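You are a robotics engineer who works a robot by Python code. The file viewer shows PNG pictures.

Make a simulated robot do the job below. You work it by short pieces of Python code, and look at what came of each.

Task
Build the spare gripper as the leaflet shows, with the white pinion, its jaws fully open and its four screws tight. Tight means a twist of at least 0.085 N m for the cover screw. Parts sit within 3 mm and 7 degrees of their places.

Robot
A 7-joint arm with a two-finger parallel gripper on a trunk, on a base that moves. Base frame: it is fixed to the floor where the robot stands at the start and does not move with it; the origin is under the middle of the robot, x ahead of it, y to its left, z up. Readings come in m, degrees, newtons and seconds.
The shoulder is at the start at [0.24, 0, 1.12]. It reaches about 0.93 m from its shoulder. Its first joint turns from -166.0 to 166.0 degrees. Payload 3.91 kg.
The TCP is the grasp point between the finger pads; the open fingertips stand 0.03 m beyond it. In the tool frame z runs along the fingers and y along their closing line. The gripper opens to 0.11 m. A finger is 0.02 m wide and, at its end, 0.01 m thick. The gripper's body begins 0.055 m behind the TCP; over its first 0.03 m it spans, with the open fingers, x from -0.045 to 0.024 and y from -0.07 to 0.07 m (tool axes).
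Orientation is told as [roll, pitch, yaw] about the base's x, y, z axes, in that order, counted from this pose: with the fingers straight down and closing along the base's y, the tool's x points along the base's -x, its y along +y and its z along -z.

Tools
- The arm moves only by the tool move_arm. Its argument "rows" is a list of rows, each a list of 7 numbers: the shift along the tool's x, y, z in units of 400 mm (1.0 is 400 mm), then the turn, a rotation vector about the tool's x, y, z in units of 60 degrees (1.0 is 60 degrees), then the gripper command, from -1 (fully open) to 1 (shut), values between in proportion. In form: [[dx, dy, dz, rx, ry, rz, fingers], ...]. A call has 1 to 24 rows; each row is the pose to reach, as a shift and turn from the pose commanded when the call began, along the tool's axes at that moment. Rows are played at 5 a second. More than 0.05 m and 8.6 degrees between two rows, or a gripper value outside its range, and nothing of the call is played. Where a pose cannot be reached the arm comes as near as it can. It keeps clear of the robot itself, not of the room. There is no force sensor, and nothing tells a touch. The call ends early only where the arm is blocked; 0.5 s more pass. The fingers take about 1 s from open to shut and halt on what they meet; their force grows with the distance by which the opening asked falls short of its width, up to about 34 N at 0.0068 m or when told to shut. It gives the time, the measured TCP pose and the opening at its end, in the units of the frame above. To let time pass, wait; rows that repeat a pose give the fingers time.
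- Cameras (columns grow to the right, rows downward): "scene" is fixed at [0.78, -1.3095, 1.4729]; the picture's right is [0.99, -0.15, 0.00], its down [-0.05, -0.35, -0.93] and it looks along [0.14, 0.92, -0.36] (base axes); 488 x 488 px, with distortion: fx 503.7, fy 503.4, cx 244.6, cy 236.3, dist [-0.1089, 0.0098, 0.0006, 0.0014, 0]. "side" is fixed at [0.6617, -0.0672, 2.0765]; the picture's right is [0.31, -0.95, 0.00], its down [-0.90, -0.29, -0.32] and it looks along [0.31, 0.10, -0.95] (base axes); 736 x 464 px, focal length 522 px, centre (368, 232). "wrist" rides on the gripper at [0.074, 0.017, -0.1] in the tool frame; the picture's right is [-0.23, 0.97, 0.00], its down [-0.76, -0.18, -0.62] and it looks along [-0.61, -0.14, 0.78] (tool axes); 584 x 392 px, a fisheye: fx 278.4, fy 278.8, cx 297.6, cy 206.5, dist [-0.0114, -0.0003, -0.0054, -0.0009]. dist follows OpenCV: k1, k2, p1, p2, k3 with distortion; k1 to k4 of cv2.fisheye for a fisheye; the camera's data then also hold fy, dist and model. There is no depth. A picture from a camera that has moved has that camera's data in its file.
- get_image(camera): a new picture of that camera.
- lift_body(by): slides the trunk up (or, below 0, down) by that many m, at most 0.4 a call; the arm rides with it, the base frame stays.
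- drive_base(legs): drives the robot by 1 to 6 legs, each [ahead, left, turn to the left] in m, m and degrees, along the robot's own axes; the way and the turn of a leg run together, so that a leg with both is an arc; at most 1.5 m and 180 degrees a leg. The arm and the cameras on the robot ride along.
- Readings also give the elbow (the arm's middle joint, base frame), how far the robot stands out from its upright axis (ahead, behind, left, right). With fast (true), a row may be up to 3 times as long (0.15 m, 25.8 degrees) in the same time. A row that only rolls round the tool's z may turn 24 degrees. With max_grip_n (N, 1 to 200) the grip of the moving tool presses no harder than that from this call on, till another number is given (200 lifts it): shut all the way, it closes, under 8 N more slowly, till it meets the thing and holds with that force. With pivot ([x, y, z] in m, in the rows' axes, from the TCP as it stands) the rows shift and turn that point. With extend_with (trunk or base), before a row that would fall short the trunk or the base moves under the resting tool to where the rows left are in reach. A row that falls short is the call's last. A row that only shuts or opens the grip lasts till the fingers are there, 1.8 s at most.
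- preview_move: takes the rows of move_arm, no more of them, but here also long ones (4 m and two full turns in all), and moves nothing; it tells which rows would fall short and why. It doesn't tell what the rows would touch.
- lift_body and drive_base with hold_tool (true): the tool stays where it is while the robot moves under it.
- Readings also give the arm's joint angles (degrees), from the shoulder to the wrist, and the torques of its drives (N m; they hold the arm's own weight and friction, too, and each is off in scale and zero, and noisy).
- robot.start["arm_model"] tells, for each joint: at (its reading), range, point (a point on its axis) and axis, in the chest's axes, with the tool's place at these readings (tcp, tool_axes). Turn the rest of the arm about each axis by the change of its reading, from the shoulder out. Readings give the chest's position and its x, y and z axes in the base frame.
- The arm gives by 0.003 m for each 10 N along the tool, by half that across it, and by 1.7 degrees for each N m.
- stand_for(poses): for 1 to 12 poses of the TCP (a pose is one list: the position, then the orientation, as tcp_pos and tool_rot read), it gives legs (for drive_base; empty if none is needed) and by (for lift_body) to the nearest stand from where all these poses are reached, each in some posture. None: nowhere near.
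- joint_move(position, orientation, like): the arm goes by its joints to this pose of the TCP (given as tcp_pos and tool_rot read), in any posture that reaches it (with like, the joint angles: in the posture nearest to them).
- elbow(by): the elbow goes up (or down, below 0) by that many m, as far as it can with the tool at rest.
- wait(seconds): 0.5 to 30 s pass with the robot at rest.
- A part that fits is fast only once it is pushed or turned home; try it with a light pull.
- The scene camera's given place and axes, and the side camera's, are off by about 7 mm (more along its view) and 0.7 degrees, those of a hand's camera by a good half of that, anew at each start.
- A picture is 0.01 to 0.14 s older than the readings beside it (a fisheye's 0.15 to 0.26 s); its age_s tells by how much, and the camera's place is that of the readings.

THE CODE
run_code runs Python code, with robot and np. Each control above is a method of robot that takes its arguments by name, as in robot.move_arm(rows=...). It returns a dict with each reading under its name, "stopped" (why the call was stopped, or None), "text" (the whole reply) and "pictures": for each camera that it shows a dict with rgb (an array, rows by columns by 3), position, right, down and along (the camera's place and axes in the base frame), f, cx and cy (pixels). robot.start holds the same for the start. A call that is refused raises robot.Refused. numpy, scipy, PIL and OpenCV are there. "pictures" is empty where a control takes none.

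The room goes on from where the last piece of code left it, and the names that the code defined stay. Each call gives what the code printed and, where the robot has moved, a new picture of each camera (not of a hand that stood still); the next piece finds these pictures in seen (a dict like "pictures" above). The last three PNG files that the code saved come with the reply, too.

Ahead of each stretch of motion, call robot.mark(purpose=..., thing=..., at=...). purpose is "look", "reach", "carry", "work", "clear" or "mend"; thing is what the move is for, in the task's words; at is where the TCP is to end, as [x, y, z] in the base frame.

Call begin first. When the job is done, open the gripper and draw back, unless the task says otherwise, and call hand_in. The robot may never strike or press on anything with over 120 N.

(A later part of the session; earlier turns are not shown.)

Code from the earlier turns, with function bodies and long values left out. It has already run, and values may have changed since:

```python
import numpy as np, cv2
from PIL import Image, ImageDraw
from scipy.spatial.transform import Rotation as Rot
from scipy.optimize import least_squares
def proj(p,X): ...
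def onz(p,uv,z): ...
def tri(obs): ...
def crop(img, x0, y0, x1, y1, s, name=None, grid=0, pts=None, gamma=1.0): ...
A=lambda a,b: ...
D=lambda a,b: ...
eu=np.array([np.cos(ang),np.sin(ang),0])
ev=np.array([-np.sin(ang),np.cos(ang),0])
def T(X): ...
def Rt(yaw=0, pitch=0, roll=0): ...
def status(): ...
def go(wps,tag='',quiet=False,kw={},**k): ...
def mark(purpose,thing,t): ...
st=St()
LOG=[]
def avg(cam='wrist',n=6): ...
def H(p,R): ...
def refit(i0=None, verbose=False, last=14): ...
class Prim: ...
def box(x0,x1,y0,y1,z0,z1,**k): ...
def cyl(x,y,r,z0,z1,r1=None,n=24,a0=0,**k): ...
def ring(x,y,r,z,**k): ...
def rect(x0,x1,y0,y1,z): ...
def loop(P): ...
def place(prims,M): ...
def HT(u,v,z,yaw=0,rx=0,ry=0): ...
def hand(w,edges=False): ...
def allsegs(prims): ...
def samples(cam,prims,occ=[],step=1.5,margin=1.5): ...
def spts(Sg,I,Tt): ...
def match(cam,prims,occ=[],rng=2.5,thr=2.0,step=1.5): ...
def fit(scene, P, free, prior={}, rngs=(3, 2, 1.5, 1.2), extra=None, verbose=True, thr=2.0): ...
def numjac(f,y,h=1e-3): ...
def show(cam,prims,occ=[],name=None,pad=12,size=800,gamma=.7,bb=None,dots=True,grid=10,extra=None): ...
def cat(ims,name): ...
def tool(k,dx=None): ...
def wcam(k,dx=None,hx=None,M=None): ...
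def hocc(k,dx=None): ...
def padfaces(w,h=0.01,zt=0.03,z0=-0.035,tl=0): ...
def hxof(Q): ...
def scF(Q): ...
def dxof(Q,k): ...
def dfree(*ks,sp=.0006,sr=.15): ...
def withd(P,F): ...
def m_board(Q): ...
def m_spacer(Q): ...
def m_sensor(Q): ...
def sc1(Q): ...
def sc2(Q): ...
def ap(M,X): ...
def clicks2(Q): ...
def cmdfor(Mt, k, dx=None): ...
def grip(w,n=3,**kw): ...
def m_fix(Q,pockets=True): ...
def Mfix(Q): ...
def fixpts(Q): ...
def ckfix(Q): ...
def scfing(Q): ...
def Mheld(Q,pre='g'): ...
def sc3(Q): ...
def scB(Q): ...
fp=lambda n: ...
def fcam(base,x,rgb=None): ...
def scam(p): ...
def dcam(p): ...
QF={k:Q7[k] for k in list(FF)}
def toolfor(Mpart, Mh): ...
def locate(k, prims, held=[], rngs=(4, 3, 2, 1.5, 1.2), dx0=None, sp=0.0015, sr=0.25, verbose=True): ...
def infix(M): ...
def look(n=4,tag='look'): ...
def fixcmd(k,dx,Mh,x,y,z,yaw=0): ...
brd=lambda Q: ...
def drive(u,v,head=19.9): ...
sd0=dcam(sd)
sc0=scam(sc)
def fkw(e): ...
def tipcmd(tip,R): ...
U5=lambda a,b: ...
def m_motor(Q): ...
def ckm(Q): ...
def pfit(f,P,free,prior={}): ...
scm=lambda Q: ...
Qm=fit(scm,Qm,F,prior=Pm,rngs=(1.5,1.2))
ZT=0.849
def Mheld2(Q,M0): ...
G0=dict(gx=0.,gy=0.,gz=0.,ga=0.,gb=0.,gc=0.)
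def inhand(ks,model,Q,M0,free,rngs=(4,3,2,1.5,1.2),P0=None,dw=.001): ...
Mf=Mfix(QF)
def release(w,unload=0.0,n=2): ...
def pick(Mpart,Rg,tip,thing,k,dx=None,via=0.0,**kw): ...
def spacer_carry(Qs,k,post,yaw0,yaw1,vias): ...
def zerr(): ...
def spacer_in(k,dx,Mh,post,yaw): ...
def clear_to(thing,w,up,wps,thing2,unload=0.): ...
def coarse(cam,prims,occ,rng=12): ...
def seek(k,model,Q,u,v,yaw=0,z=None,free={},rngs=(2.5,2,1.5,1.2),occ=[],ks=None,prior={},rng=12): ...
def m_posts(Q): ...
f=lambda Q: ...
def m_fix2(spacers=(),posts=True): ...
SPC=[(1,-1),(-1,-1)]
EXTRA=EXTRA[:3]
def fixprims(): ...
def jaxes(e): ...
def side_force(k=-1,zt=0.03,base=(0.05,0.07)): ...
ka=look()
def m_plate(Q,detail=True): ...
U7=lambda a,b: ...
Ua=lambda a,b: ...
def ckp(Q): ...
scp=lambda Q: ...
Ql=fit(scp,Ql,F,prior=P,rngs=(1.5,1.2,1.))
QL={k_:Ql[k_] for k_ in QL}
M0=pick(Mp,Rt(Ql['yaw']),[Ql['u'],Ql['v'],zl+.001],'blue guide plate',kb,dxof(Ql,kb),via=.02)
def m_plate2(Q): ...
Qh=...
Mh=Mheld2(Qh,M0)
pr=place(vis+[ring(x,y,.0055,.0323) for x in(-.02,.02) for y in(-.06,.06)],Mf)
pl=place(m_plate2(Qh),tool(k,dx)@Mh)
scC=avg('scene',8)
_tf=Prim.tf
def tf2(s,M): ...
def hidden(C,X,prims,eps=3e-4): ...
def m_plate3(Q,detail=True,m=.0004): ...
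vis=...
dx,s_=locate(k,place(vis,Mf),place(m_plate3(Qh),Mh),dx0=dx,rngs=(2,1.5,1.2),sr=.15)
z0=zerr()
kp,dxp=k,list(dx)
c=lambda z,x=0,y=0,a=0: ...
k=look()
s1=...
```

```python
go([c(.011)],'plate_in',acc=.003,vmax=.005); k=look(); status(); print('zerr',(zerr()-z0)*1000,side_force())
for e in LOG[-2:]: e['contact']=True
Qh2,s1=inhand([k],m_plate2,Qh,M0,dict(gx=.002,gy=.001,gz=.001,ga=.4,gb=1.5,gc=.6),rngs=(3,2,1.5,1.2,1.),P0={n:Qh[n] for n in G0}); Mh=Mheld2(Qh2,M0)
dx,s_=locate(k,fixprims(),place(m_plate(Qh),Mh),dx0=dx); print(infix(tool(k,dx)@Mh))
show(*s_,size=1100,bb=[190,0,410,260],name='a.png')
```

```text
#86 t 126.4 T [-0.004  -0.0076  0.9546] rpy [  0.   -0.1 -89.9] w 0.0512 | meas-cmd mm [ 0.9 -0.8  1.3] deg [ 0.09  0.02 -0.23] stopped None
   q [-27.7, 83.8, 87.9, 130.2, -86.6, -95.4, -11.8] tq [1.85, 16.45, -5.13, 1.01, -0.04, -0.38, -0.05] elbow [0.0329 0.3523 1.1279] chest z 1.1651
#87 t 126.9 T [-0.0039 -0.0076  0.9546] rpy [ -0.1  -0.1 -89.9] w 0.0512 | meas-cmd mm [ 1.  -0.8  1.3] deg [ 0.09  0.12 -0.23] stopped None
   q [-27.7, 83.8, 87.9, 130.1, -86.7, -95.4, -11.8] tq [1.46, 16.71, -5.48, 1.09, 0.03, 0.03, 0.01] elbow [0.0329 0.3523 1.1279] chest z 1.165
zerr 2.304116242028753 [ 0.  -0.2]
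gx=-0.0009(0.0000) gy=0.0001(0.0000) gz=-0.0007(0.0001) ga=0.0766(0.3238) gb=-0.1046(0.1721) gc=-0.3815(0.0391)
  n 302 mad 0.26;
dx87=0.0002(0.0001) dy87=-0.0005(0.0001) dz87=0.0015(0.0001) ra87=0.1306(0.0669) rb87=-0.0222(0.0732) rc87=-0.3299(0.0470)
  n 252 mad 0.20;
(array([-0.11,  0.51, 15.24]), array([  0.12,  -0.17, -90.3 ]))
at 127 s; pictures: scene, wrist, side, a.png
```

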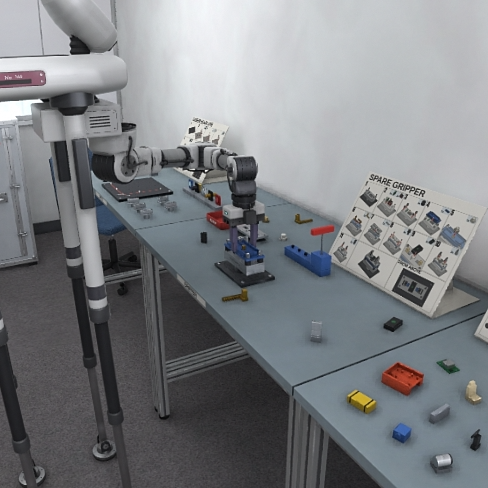

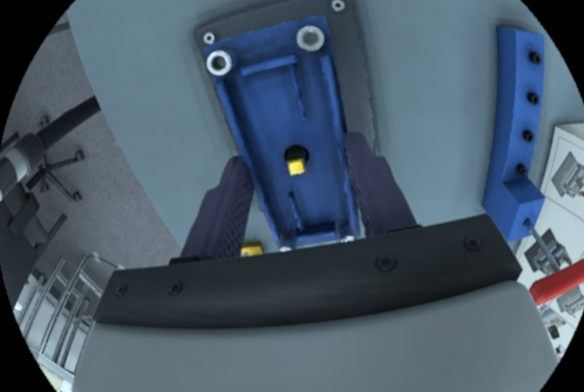

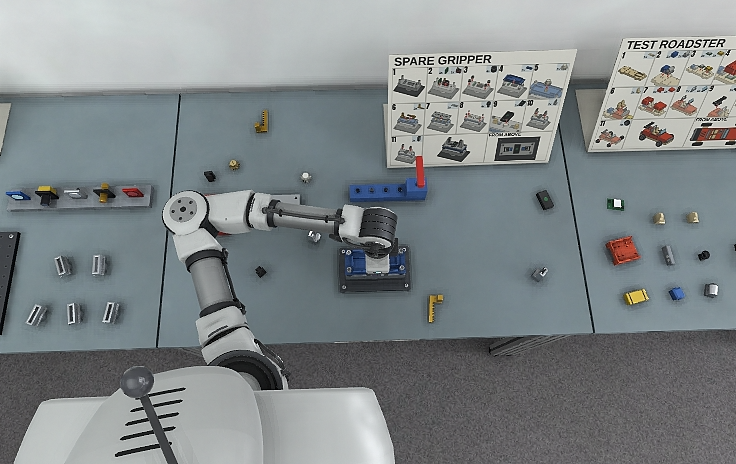

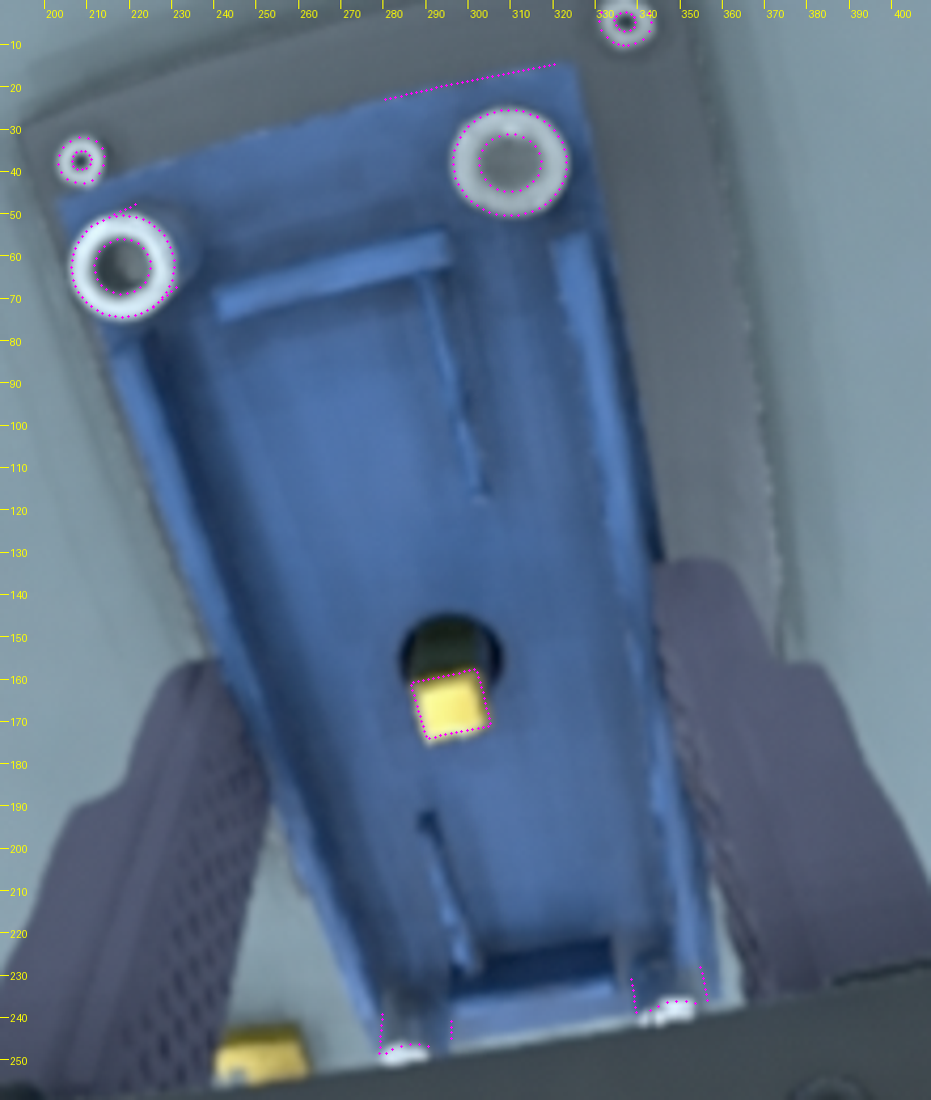

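```python
c77=wcam(ka,dxof(Ql,ka)); pin=T(onz(c77,Ua(1333,541),ZT+.021)); print(pin)
print(T(tri([(c77,Ua(1333,541)),(sd0,D(474,298)),(sc0,A(908,393))])[0]))
t0=T(st.p); mark('clear','blue guide plate',t0+[0,0,.04]); release(.064,.003,2)
mark('reach','white pinion',[pin[0],pin[1],.92])
go([(t0+[0,0,.035],None),([0.035,0.02,1.02],Rt(-50),.036)],'plate_out',blend=.02); kv=look()
go([([pin[0]-.02,pin[1]-.01,.97],Rt(-5)),([pin[0],pin[1],.915],Rt(0))],'pin_hover',blend=.04); kb=look(); refit()
dxv,s_=locate(kv,fixprims(),[],rngs=(3,2,1.5))
f=lambda Q:[(wcam(kv,dxof(Q,kv)),fixprims()+place(m_plate(Q),Mf@H([Q['x'],Q['y'],Q['z']],Rot.from_euler('xyz',[Q['a'],Q['b'],90+Q['c']],degrees=True).as_matrix())),hocc(kv,dxof(Q,kv)))]
F=dfree(kv); P={**Qh,'x':0,'y':0,'z':.0147,'a':0,'b':0,'c':0,**dict(zip(F,dxv))}
Qv=fit(f,P,dict(F,x=.0005,y=.0005,z=.002,a=.5,b=.5,c=.3,rH=.002,eH=.002,r0=.001,r1=.001,e0=.001,e1=.001,eW=.001),rngs=(2,1.5,1.2))
show(*f(Qv)[0],size=1300,name='a.png'); crop(LOG[kb]['pics']['wrist']['rgb'],255,100,335,180,12,'b.png',grid=10,gamma=1.0)
```

```text
[0.2415 0.163  0.87  ]
[0.2427 0.1618 0.8712]
#89 t 129.7 T [0.0352 0.0206 1.0184] rpy [  0.3  -0.1 -49.9] w 0.0358 | meas-cmd mm [ 0.2  0.6 -1.6] deg [ 0.12 -0.29  0.1 ] stopped None
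   q [-31.6, 87.4, 78.9, 126.0, -94.3, -100.5, -44.0] tq [0.79, 19.06, -7.48, -0.04, -0.01, 0.03, -0.03] elbow [0.0263 0.3765 1.1556] chest z 1.165
#91 t 132.7 T [0.2408 0.1632 0.9143] rpy [ 0.   0.1 -0.1] w 0.0358 | meas-cmd mm [-0.7  0.1 -0.7] deg [ 0.   0.1 -0.1] stopped None
   q [-41.2, 81.3, 88.8, 93.6, -81.5, -91.8, -51.6] tq [0.52, 23.83, -7.94, 1.82, 0.11, 0.12, -0.02] elbow [-0.0084  0.4211  1.1145] chest z 1.1674
dx90=0.0013(0.0002) dy90=0.0011(0.0002) dz90=0.0022(0.0003) ra90=-0.1591(0.0817) rb90=0.1781(0.0977) rc90=-0.3217(0.0487)
  n 517 mad 0.39;
dx90=0.0013(0.0002) dy90=0.0010(0.0002) dz90=0.0013(0.0003) ra90=-0.1602(0.0737) rb90=0.1842(0.0838) rc90=-0.3730(0.0574) x=0.0003(0.0001) y=0.0008(0.0001) z=0.0125(0.0004) a=-1.2400(0.2913) b=0.0406(0.2283) c=-0.2645(0.0792) rH=0.0151(0.0010) eH=0.0118(0.0003) r0=0.0228(0.0001) r1=0.0255(0.0002) e0=0.0501(0.0001) e1=0.0528(0.0001) eW=0.0129(0.0004)
  n 825 mad 0.21;
at 133 s; pictures: scene, wrist, side, a.png, b.png
```

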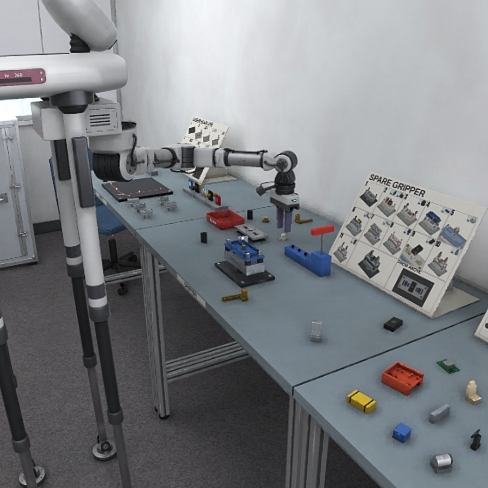

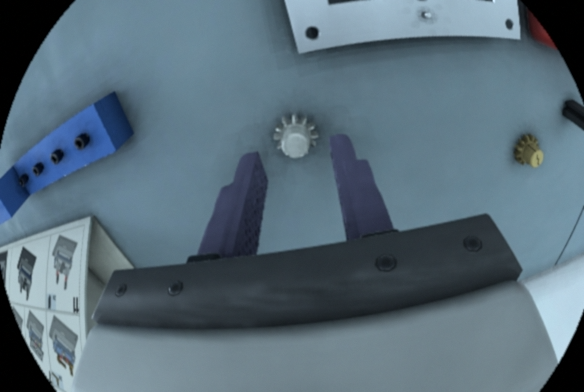

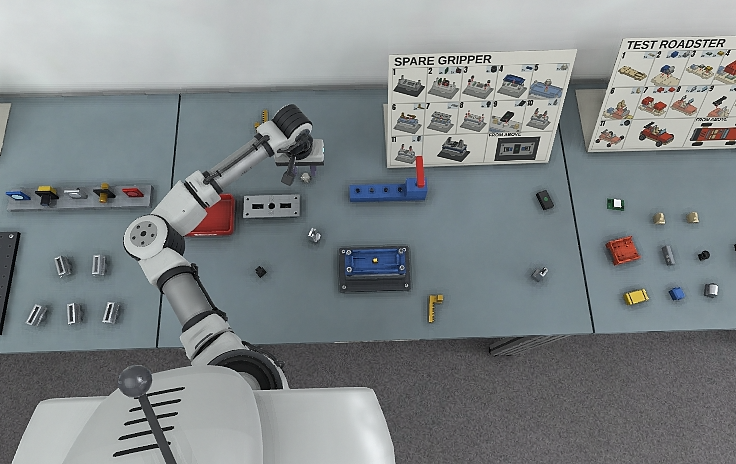

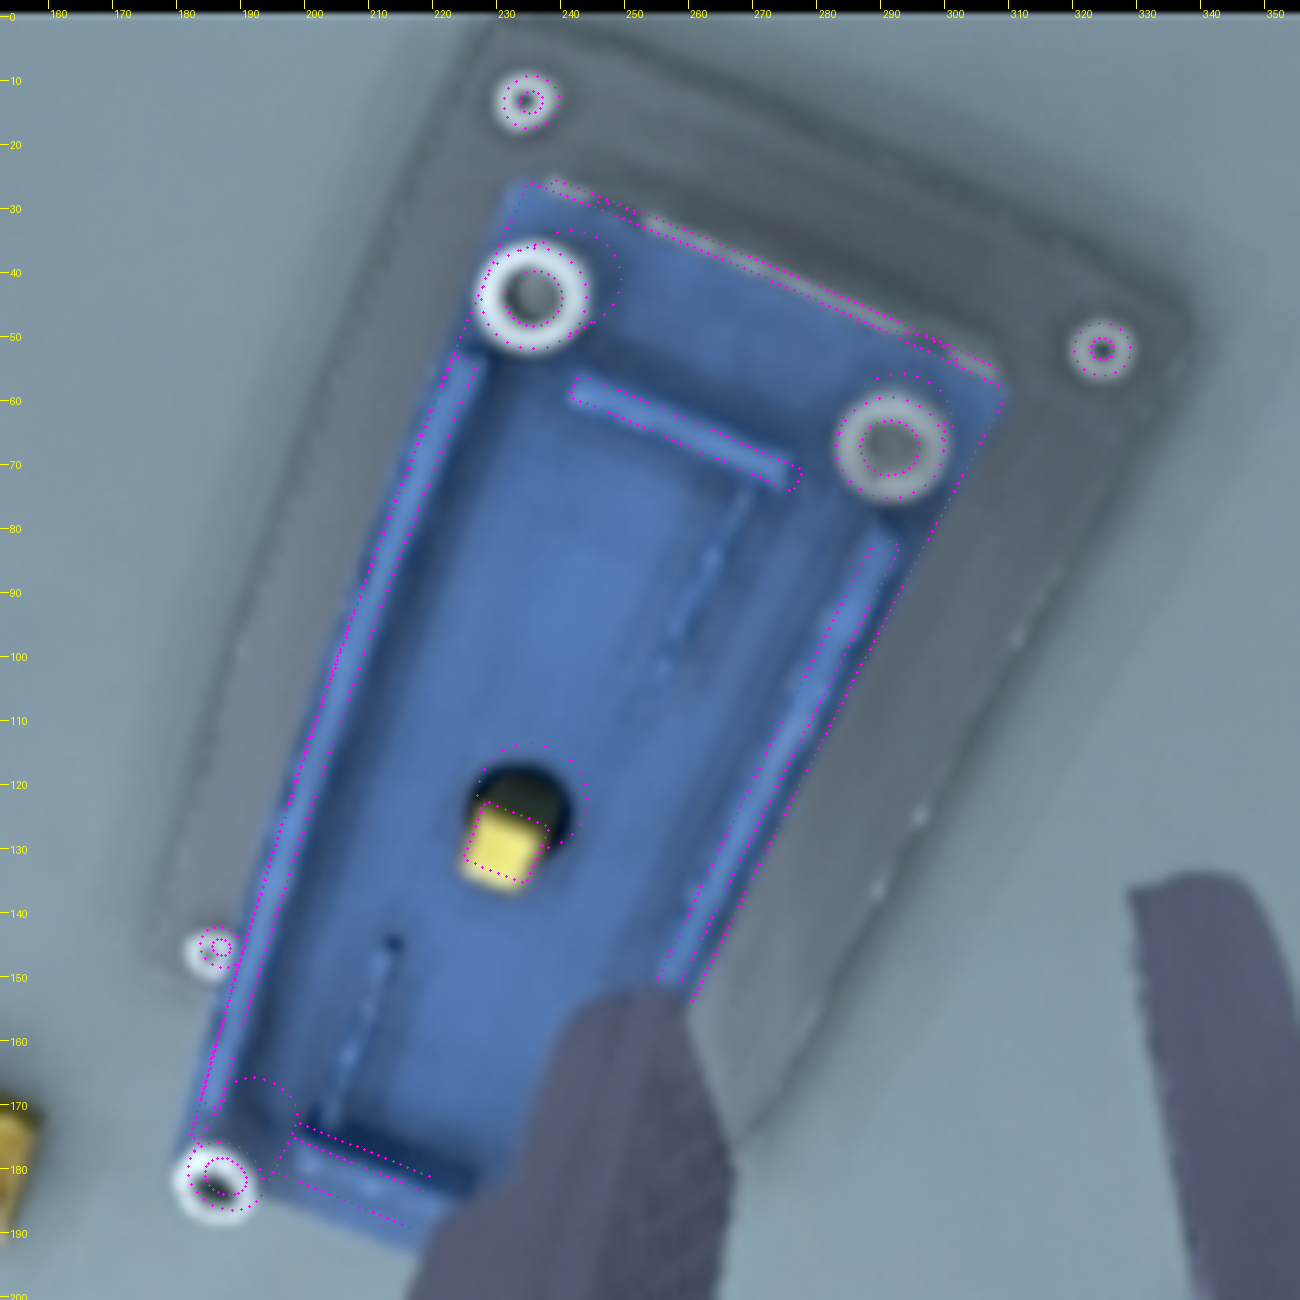

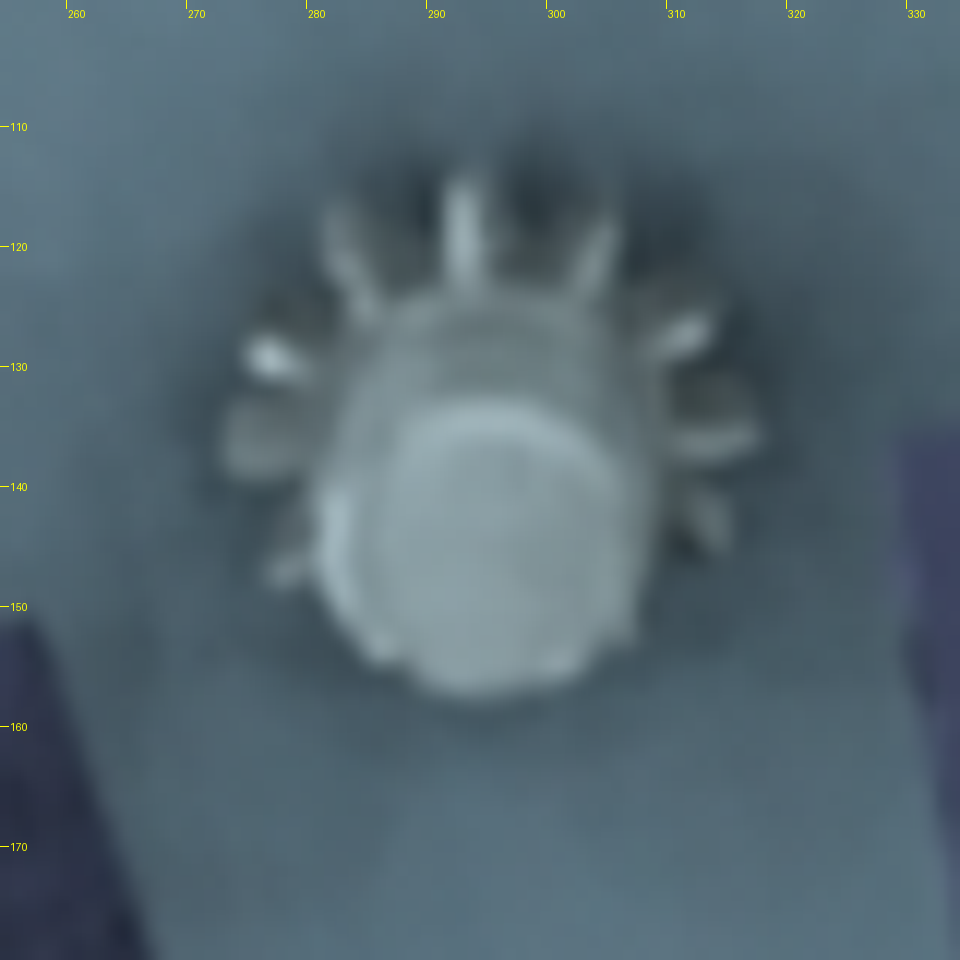

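```python
def rz(a): return H([0,0,0],Rot.from_euler('z',a,degrees=True).as_matrix())
def tr(x,y,z): return H([x,y,z],np.eye(3))
def m_plate4(Q):
    o=m_plate(Q); return [o[0],o[1]]+o[6:]
def hous(): 
    o=m_fix2(SPC); return [p for p in o if not(p.solid and p.smooth and abs(p.t[:,2].mean()-.013)<1e-6)]
P={**Qh,'x':0,'y':0,'z':.0147,'a':0,'b':0,'c':0,**{n:0. for n in F}}
f=lambda Q:[(wcam(kv,dxof(Q,kv)),place(hous()+EXTRA[2:],Mf)+place(m_plate4(Q),Mf@H([Q['x'],Q['y'],Q['z']],Rot.from_euler('xyz',[Q['a'],Q['b'],90+Q['c']],degrees=True).as_matrix())),hocc(kv,dxof(Q,kv)))]
sh,d=coarse(*f(P)[0],6); print(sh); P['dx%d'%kv]=-d@eu; P['dy%d'%kv]=-d@ev
Qv=fit(f,P,dict(dfree(kv,sp=.001),x=.0003,y=.0003,z=.002,a=.3,b=.3,c=.2,rH=.002,eH=.002,r0=.001,r1=.001,e0=.001,e1=.001),rngs=(2,1.5,1.2,1.),prior={n:0 for n in F})
show(*f(Qv)[0],size=1300,name='a.png')
def m_pin(Q,teeth=True):
    o=[cyl(0,0,Q['hR'],Q['zH'],Q['pH'],use='tv'),cyl(0,0,Q['cR'],0,Q['zH'],edges=False)]
    for i in range(12):
        w0,w1=Q['tw']/2+.0004,Q['tw']/2-.0002; l=lambda z:[[Q['cR'],-w0,z],[Q['tR'],-w1,z],[Q['tR'],w1,z],[Q['cR'],w0,z]]
        o.append(Prim(l(0),l(Q['zH']),use='t',edges=teeth).tf(rz(30*i)))
    return o
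QP=dict(hR=.008,pH=.021,zH=.008,cR=.0093,tR=.0138,tw=.002)
cb=wcam(kb)
tips=np.array([(293,119),(283,121.8),(276.5,129.3),(274.5,137.5),(278,147),(304.2,120.5),(312,127.2),(316,136),(314,144.8)])
tp=T(onz(cb,tips,ZT+.008))[:,:2]; s=least_squares(lambda x:np.linalg.norm(tp-x[:2],axis=1)-x[2],[.2415,.163,.013]); print(s.x,np.degrees(np.arctan2(*(tp-s.x[:2]).T[::-1])).round(1))
for z in(.019,.021,.023): print(T(onz(cb,(294.3,145),ZT+z)))
a=LOG[kb]['pics']['wrist']['rgb']; b=c77['rgb']
def stretch(a,lo,hi): return np.clip((a-lo)/(hi-lo)*255,0,255)
cat([crop(stretch(a,115,175),270,110,320,165,16),crop(stretch(b,100,240),320,80,370,130,17)],'b.png')
```

```text
[-1.5  0. ]
dx90=0.0008(0.0001) dy90=-0.0000(0.0001) dz90=-0.0019(0.0002) ra90=0.2233(0.0650) rb90=-0.1341(0.0739) rc90=-0.1636(0.0446) x=0.0000(0.0001) y=0.0008(0.0001) z=0.0148(0.0003) a=0.1700(0.2526) b=0.0822(0.1676) c=-0.0416(0.0656) rH=0.0089(0.0012) eH=0.0101(0.0003) r0=0.0228(0.0002) r1=0.0255(0.0002) e0=0.0502(0.0001) e1=0.0530(0.0001)
  n 853 mad 0.20;
[0.2418 0.1615 0.0127] [ 172.3 -159.2 -130.3 -104.3  -72.6  141.4  111.8   82.4   54.4]
[0.2414 0.1612 0.868 ]
[0.2404 0.1615 0.87  ]
[0.2395 0.1618 0.872 ]
at 133 s; pictures: a.png, b.png
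```

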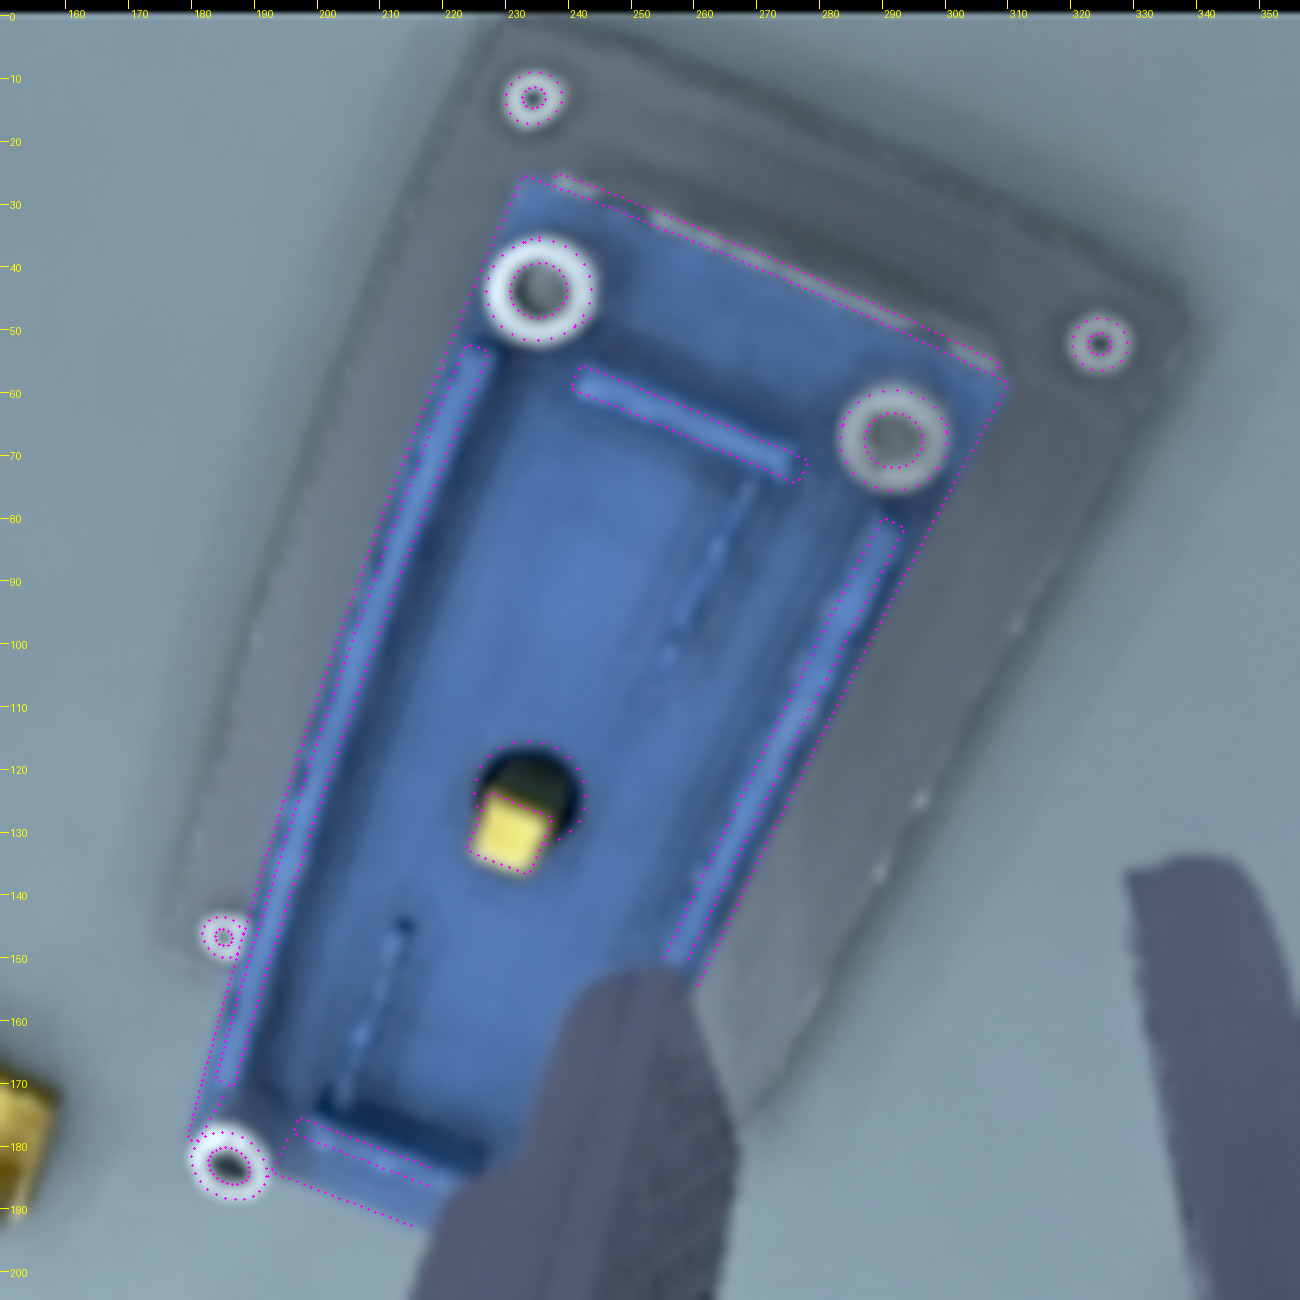

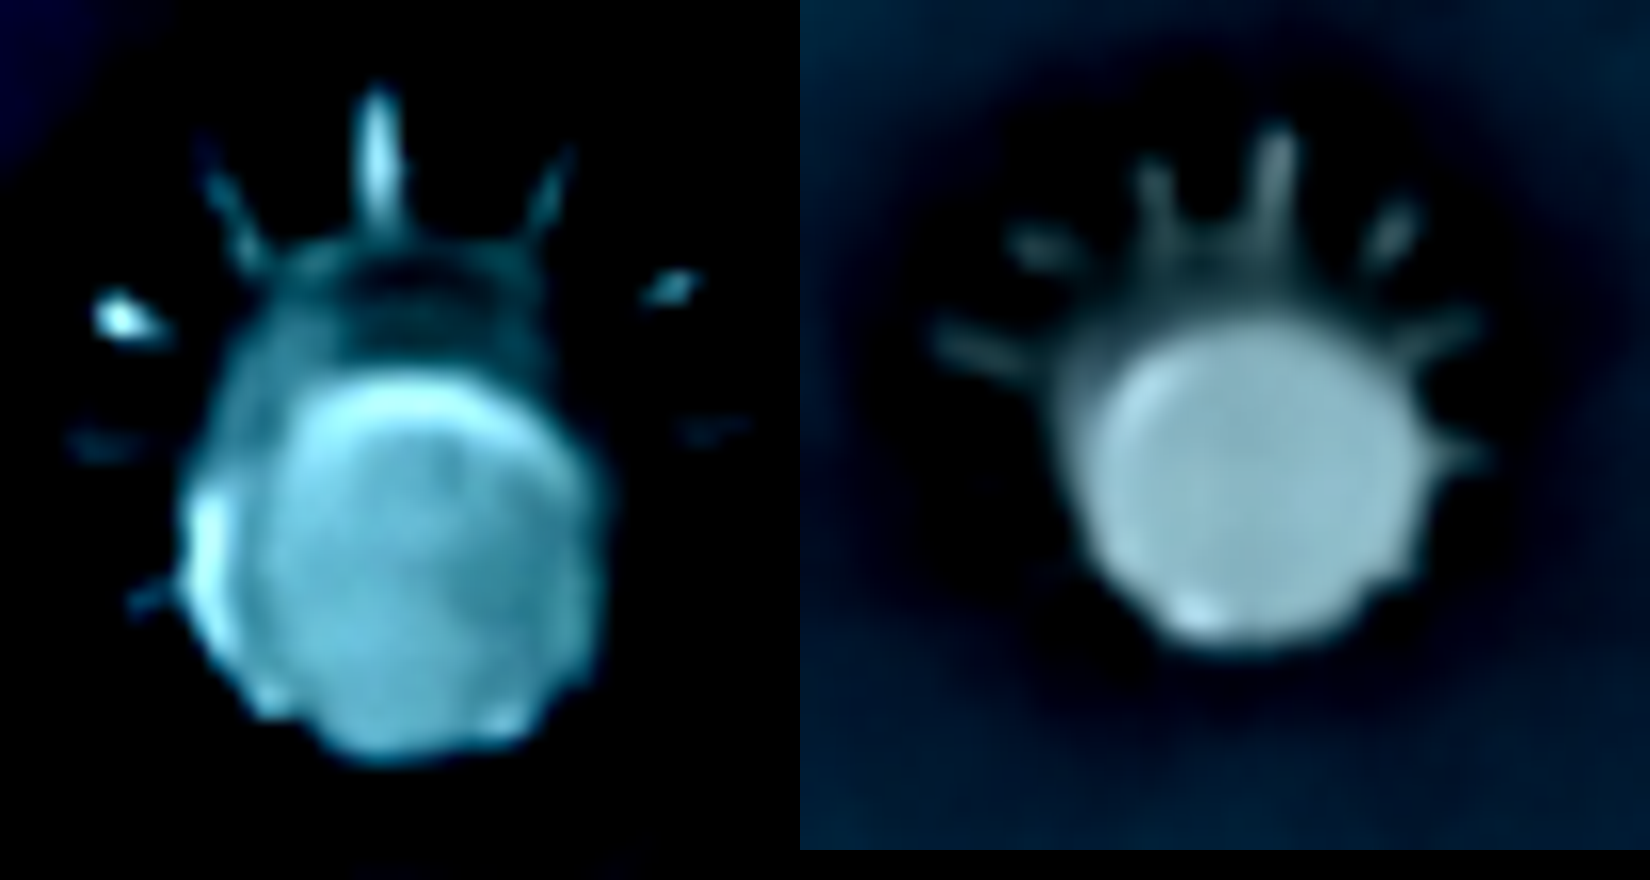

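```python
ZP=.0203
c24=wcam(24,dxof(Qm,24)); c22=wcam(22,dxof(Qm,22))
cat([crop(c24['rgb'],150,65,220,165,12,grid=10),crop(LOG[79]['pics']['wrist']['rgb'],505,140,575,220,14,grid=10)],'a.png')
def rect_view(cam,M,x0,x1,y0,y1,z,res=.00005):
    X,Y=np.meshgrid(np.arange(x0,x1,res),np.arange(y1,y0,-res)); uv=proj(cam,ap(M,np.stack([X,Y,np.full_like(X,z)],-1))).astype(np.float32)
    im=Image.fromarray(np.clip(cv2.remap(np.asarray(cam['rgb'],np.float32),uv[...,0],uv[...,1],cv2.INTER_CUBIC),0,255).astype(np.uint8)); d=ImageDraw.Draw(im)
    for x in np.arange(np.ceil(x0*200)/200,x1,.005): a=(x-x0)/res; d.line([(a,0),(a,10)],fill=(255,255,0)); d.text((a+2,10),'%d'%round(x*1000),fill=(255,255,0))
    for y in np.arange(np.ceil(y0*200)/200,y1,.005): b=(y1-y)/res; d.line([(0,b),(10,b)],fill=(255,255,0)); d.text((12,b-5),'%d'%round(y*1000),fill=(255,255,0))
    return im
a=T(onz(c24,U5(231,478),ZT+.008)); b=T(onz(c24,U5(465,790),ZT+.008)); ya=np.degrees(np.arctan2(*(b-a)[[1,0]])); print(a,b,ya)
MrA=HT(a[0],a[1],ZT,ya)
rect_view(c24,MrA,-.006,.072,-.006,.036,.008).save('b.png')
c43=wcam(52,LOG[52]['dx']); crop(c43['rgb'],145,0,215,100,12,'c.png',grid=10)
```

```text
[0.3769 0.265  0.857 ] [0.4401 0.2674 0.857 ] 2.242270347177429
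at 133 s; pictures: a.png, b.png, c.png
```

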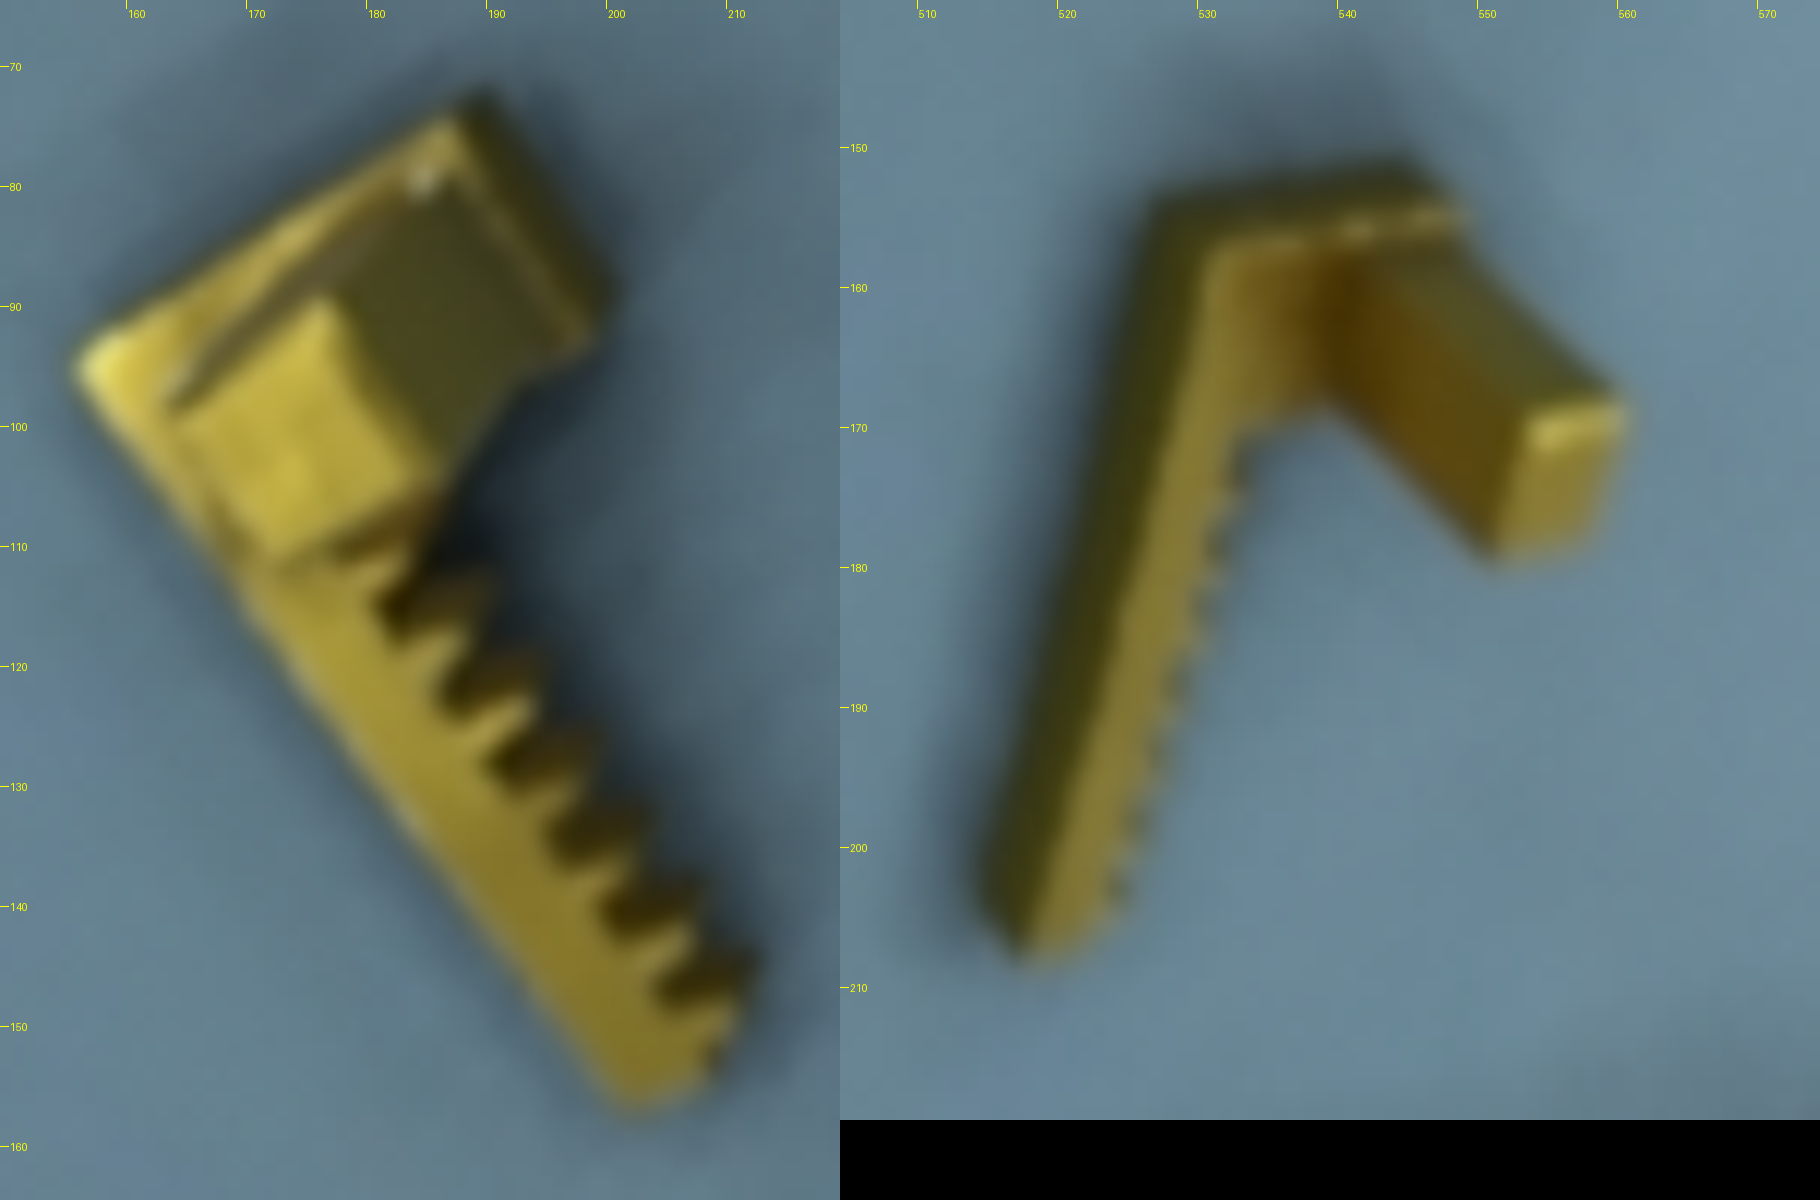

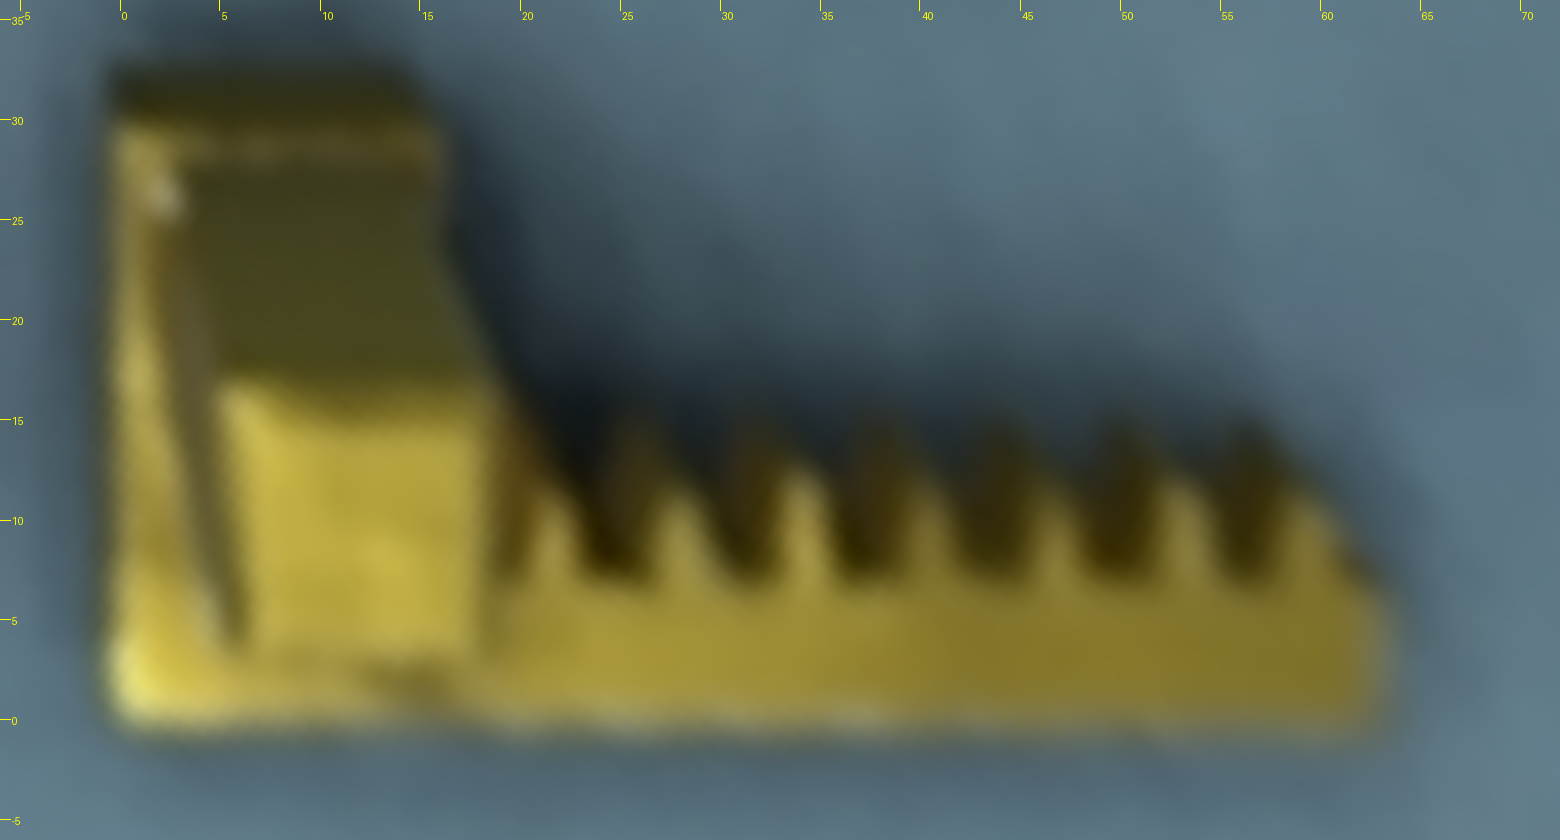

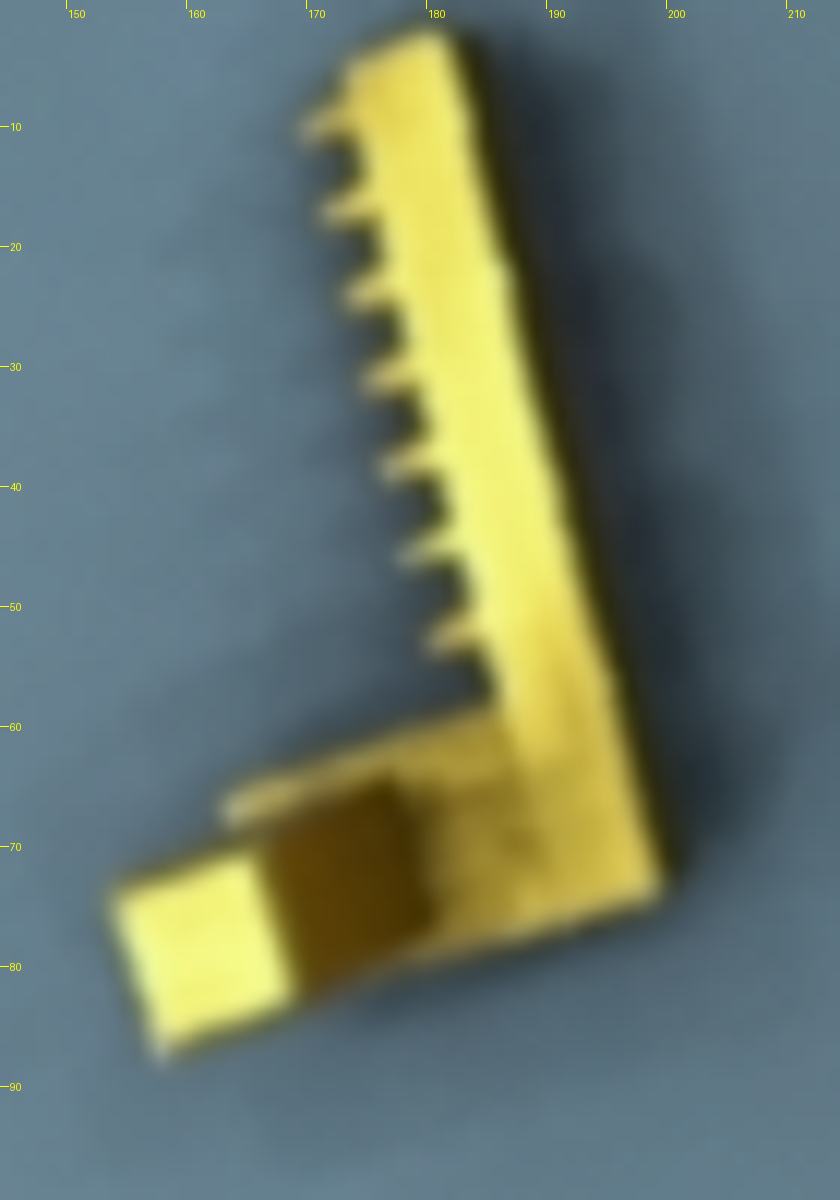

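```python
F=dict(u=.003,v=.003,yaw=3,hR=.001,pH=.002,zH=.001,tR=.001,tw=.0005,**dfree(ka,sp=.001))
P=withd(dict(QP,u=.2416,v=.1614,yaw=21.5,z=ZT,pH=.0195),F); P.update({n:Ql[n] for n in dfree(ka)})
f=lambda Q:[(wcam(j,dxof(Q,j)),place(m_pin(Q),HT(Q['u'],Q['v'],Q['z'],Q['yaw'])),hocc(j)) for j in(kb,ka)]
sh,d=coarse(*f(P)[1],4); print(sh); P['dx%d'%ka]-=d@eu; P['dy%d'%ka]-=d@ev
Qp=fit(f,P,F,rngs=(1.5,1.2,1.),thr=1.5)
cat([show(*s,size=850,pad=6,gamma=1) for s in f(Qp)],'a.png')
```

```text
[2.5 0.5]
u=0.2415(0.0004) v=0.1614(0.0001) yaw=20.0350(0.3718) hR=0.0080(0.0001) pH=0.0192(0.0008) zH=0.0080(0.0009) tR=0.0137(0.0009) tw=0.0016(0.0002) dx77=-0.0002(0.0004) dy77=-0.0006(0.0004) dz77=-0.0001(0.0009) ra77=0.0820(0.1431) rb77=0.0292(0.1440) rc77=0.2010(0.1473)
  n 88 mad 0.17;  n 43 mad 0.11;
at 133 s; pictures: a.png
```

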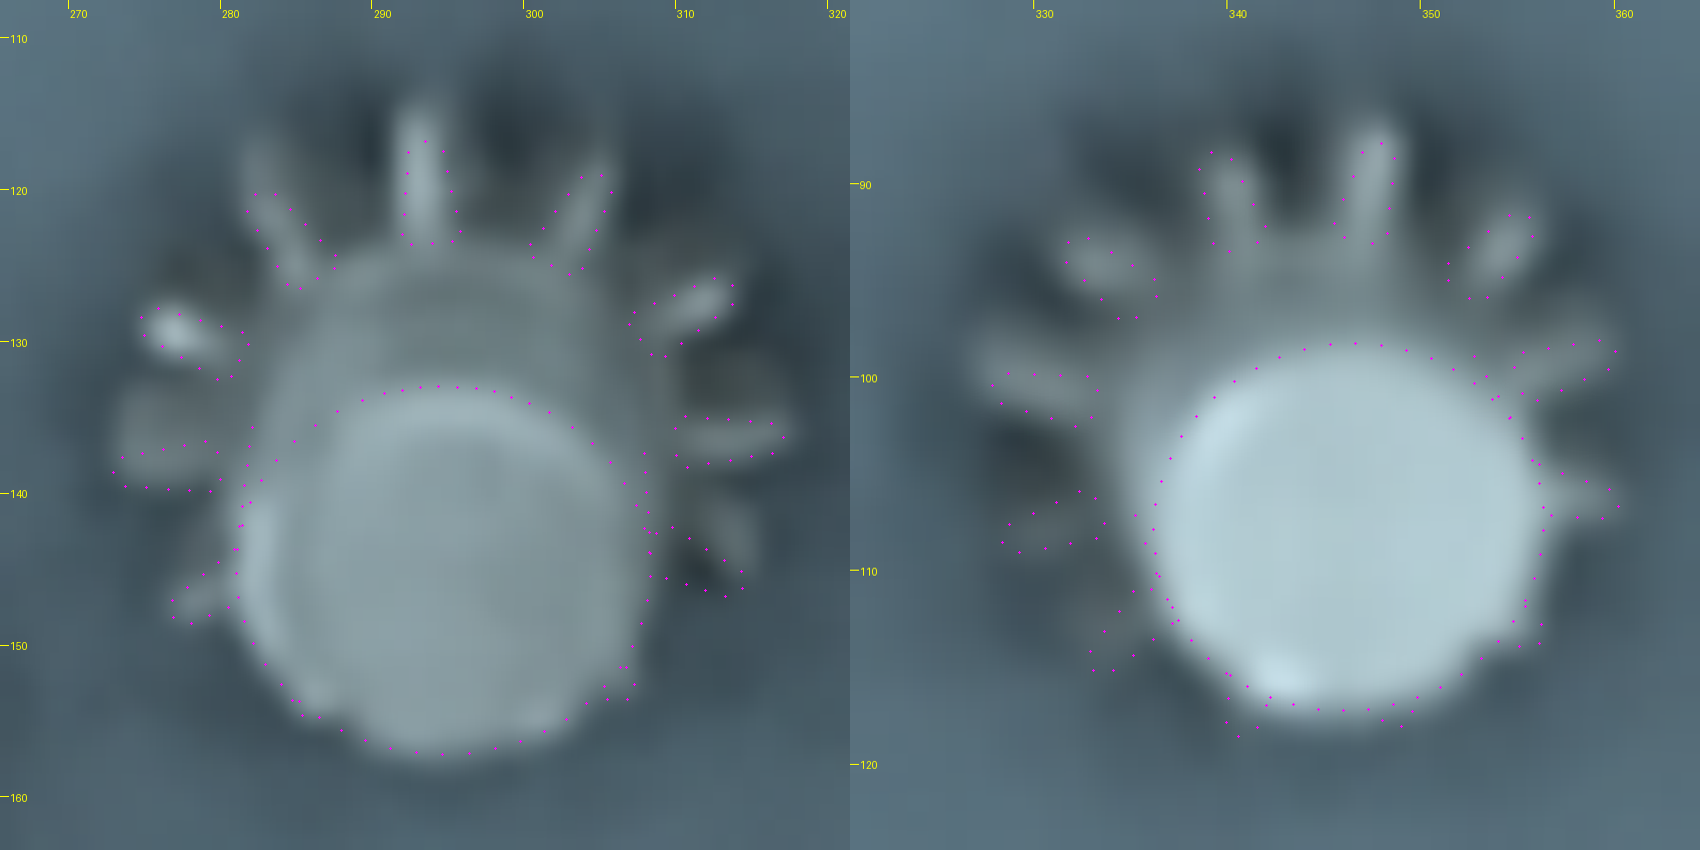

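```python
QP={n:Qp[n] for n in QP}
Mp=HT(Qp['u'],Qp['v'],ZT,-9.6)
M0=pick(Mp,Rt(-9.6),[Qp['u'],Qp['v'],ZT+.010],'white pinion',kb)
PLATE=place(m_plate4(dict(Qh,rH=.0095,eH=.0098,r0=.0227,r1=.0256,e0=.0502,e1=.053,eW=.012)),tr(0,.0004,ZP-Qh['lt'])@rz(90))
def fixprims(): return place(hous()+EXTRA[2:]+PLATE,Mf)
t0=T(st.p); t,R=fixcmd(len(LOG)-1,None,M0,0,0,.031+.008,30); print(t); assert .013<st.r['grip_width']<.017
mark('carry','white pinion',t); go([(t0+[0,0,.07],None),([0.07,0.04,1.005],Rt(22)),(t+[0,0,.02],R),(t,R)],'pin_over',blend=.04); k=look(); refit()
Qh_p,s1=inhand([k],m_pin,QP,M0,dict(gx=.002,gy=.0005,gc=2),rngs=(2,1.5,1.2)); Mh=Mheld2(Qh_p,M0)
def locate2(k,prims,held=[],rng=5,**kw):
    sh,d=coarse(wcam(k),prims,hocc(k)+place(held,tool(k)),rng); print('coarse',sh)
    return locate(k,prims,held,dx0=[-d@eu,-d@ev,0,0,0,0],rngs=(2.5,2,1.5,1.2),**kw)
dx,s_=locate2(k,fixprims(),place(m_pin(QP),Mh)); print(infix(tool(k,dx)@Mh))
cat([show(*s1[0],size=800,pad=6),show(*s_,size=1000,bb=[170,40,430,230])],'a.png')
```

```text
#94 t 135.3 T [0.2425 0.1605 0.8904] rpy [-0.1  0.1 -9.5] w 0.0152 | meas-cmd mm [ 1.  -0.9  1.4] deg [-0.08  0.12  0.1 ] stopped None
   q [-40.8, 79.6, 90.7, 92.5, -79.6, -89.8, -41.8] tq [0.55, 24.52, -8.16, 1.44, 0.0, -0.05, 0.0] elbow [-0.0091  0.4217  1.105 ] chest z 1.1673
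[-0.0045 -0.0069  0.9813]
#95 t 138.1 T [-0.0054 -0.0054  0.9827] rpy [ 0.3 -0.2 30.1] w 0.0152 | meas-cmd mm [-0.9  1.5  1.4] deg [ 0.36 -0.02  0.18] stopped None
   q [-27.4, 86.0, 84.5, 130.2, -90.5, -97.0, -132.1] tq [0.14, 17.3, -6.66, 0.78, 0.08, 0.14, -0.05] elbow [0.0345 0.3524 1.146 ] chest z 1.1663
gx=0.0000(0.0001) gy=0.0002(0.0001) gc=1.5416(0.7957)
  n 53 mad 0.44;
coarse [-1.5  0. ]
dx96=0.0000(0.0001) dy96=0.0006(0.0001) dz96=0.0013(0.0001) ra96=0.1300(0.0856) rb96=0.7152(0.0663) rc96=-0.0633(0.0417)
  n 961 mad 0.34;
(array([-0.4 ,  1.21, 40.52]), array([ 0.52,  0.49, 31.5 ]))
at 139 s; pictures: scene, wrist, side
```

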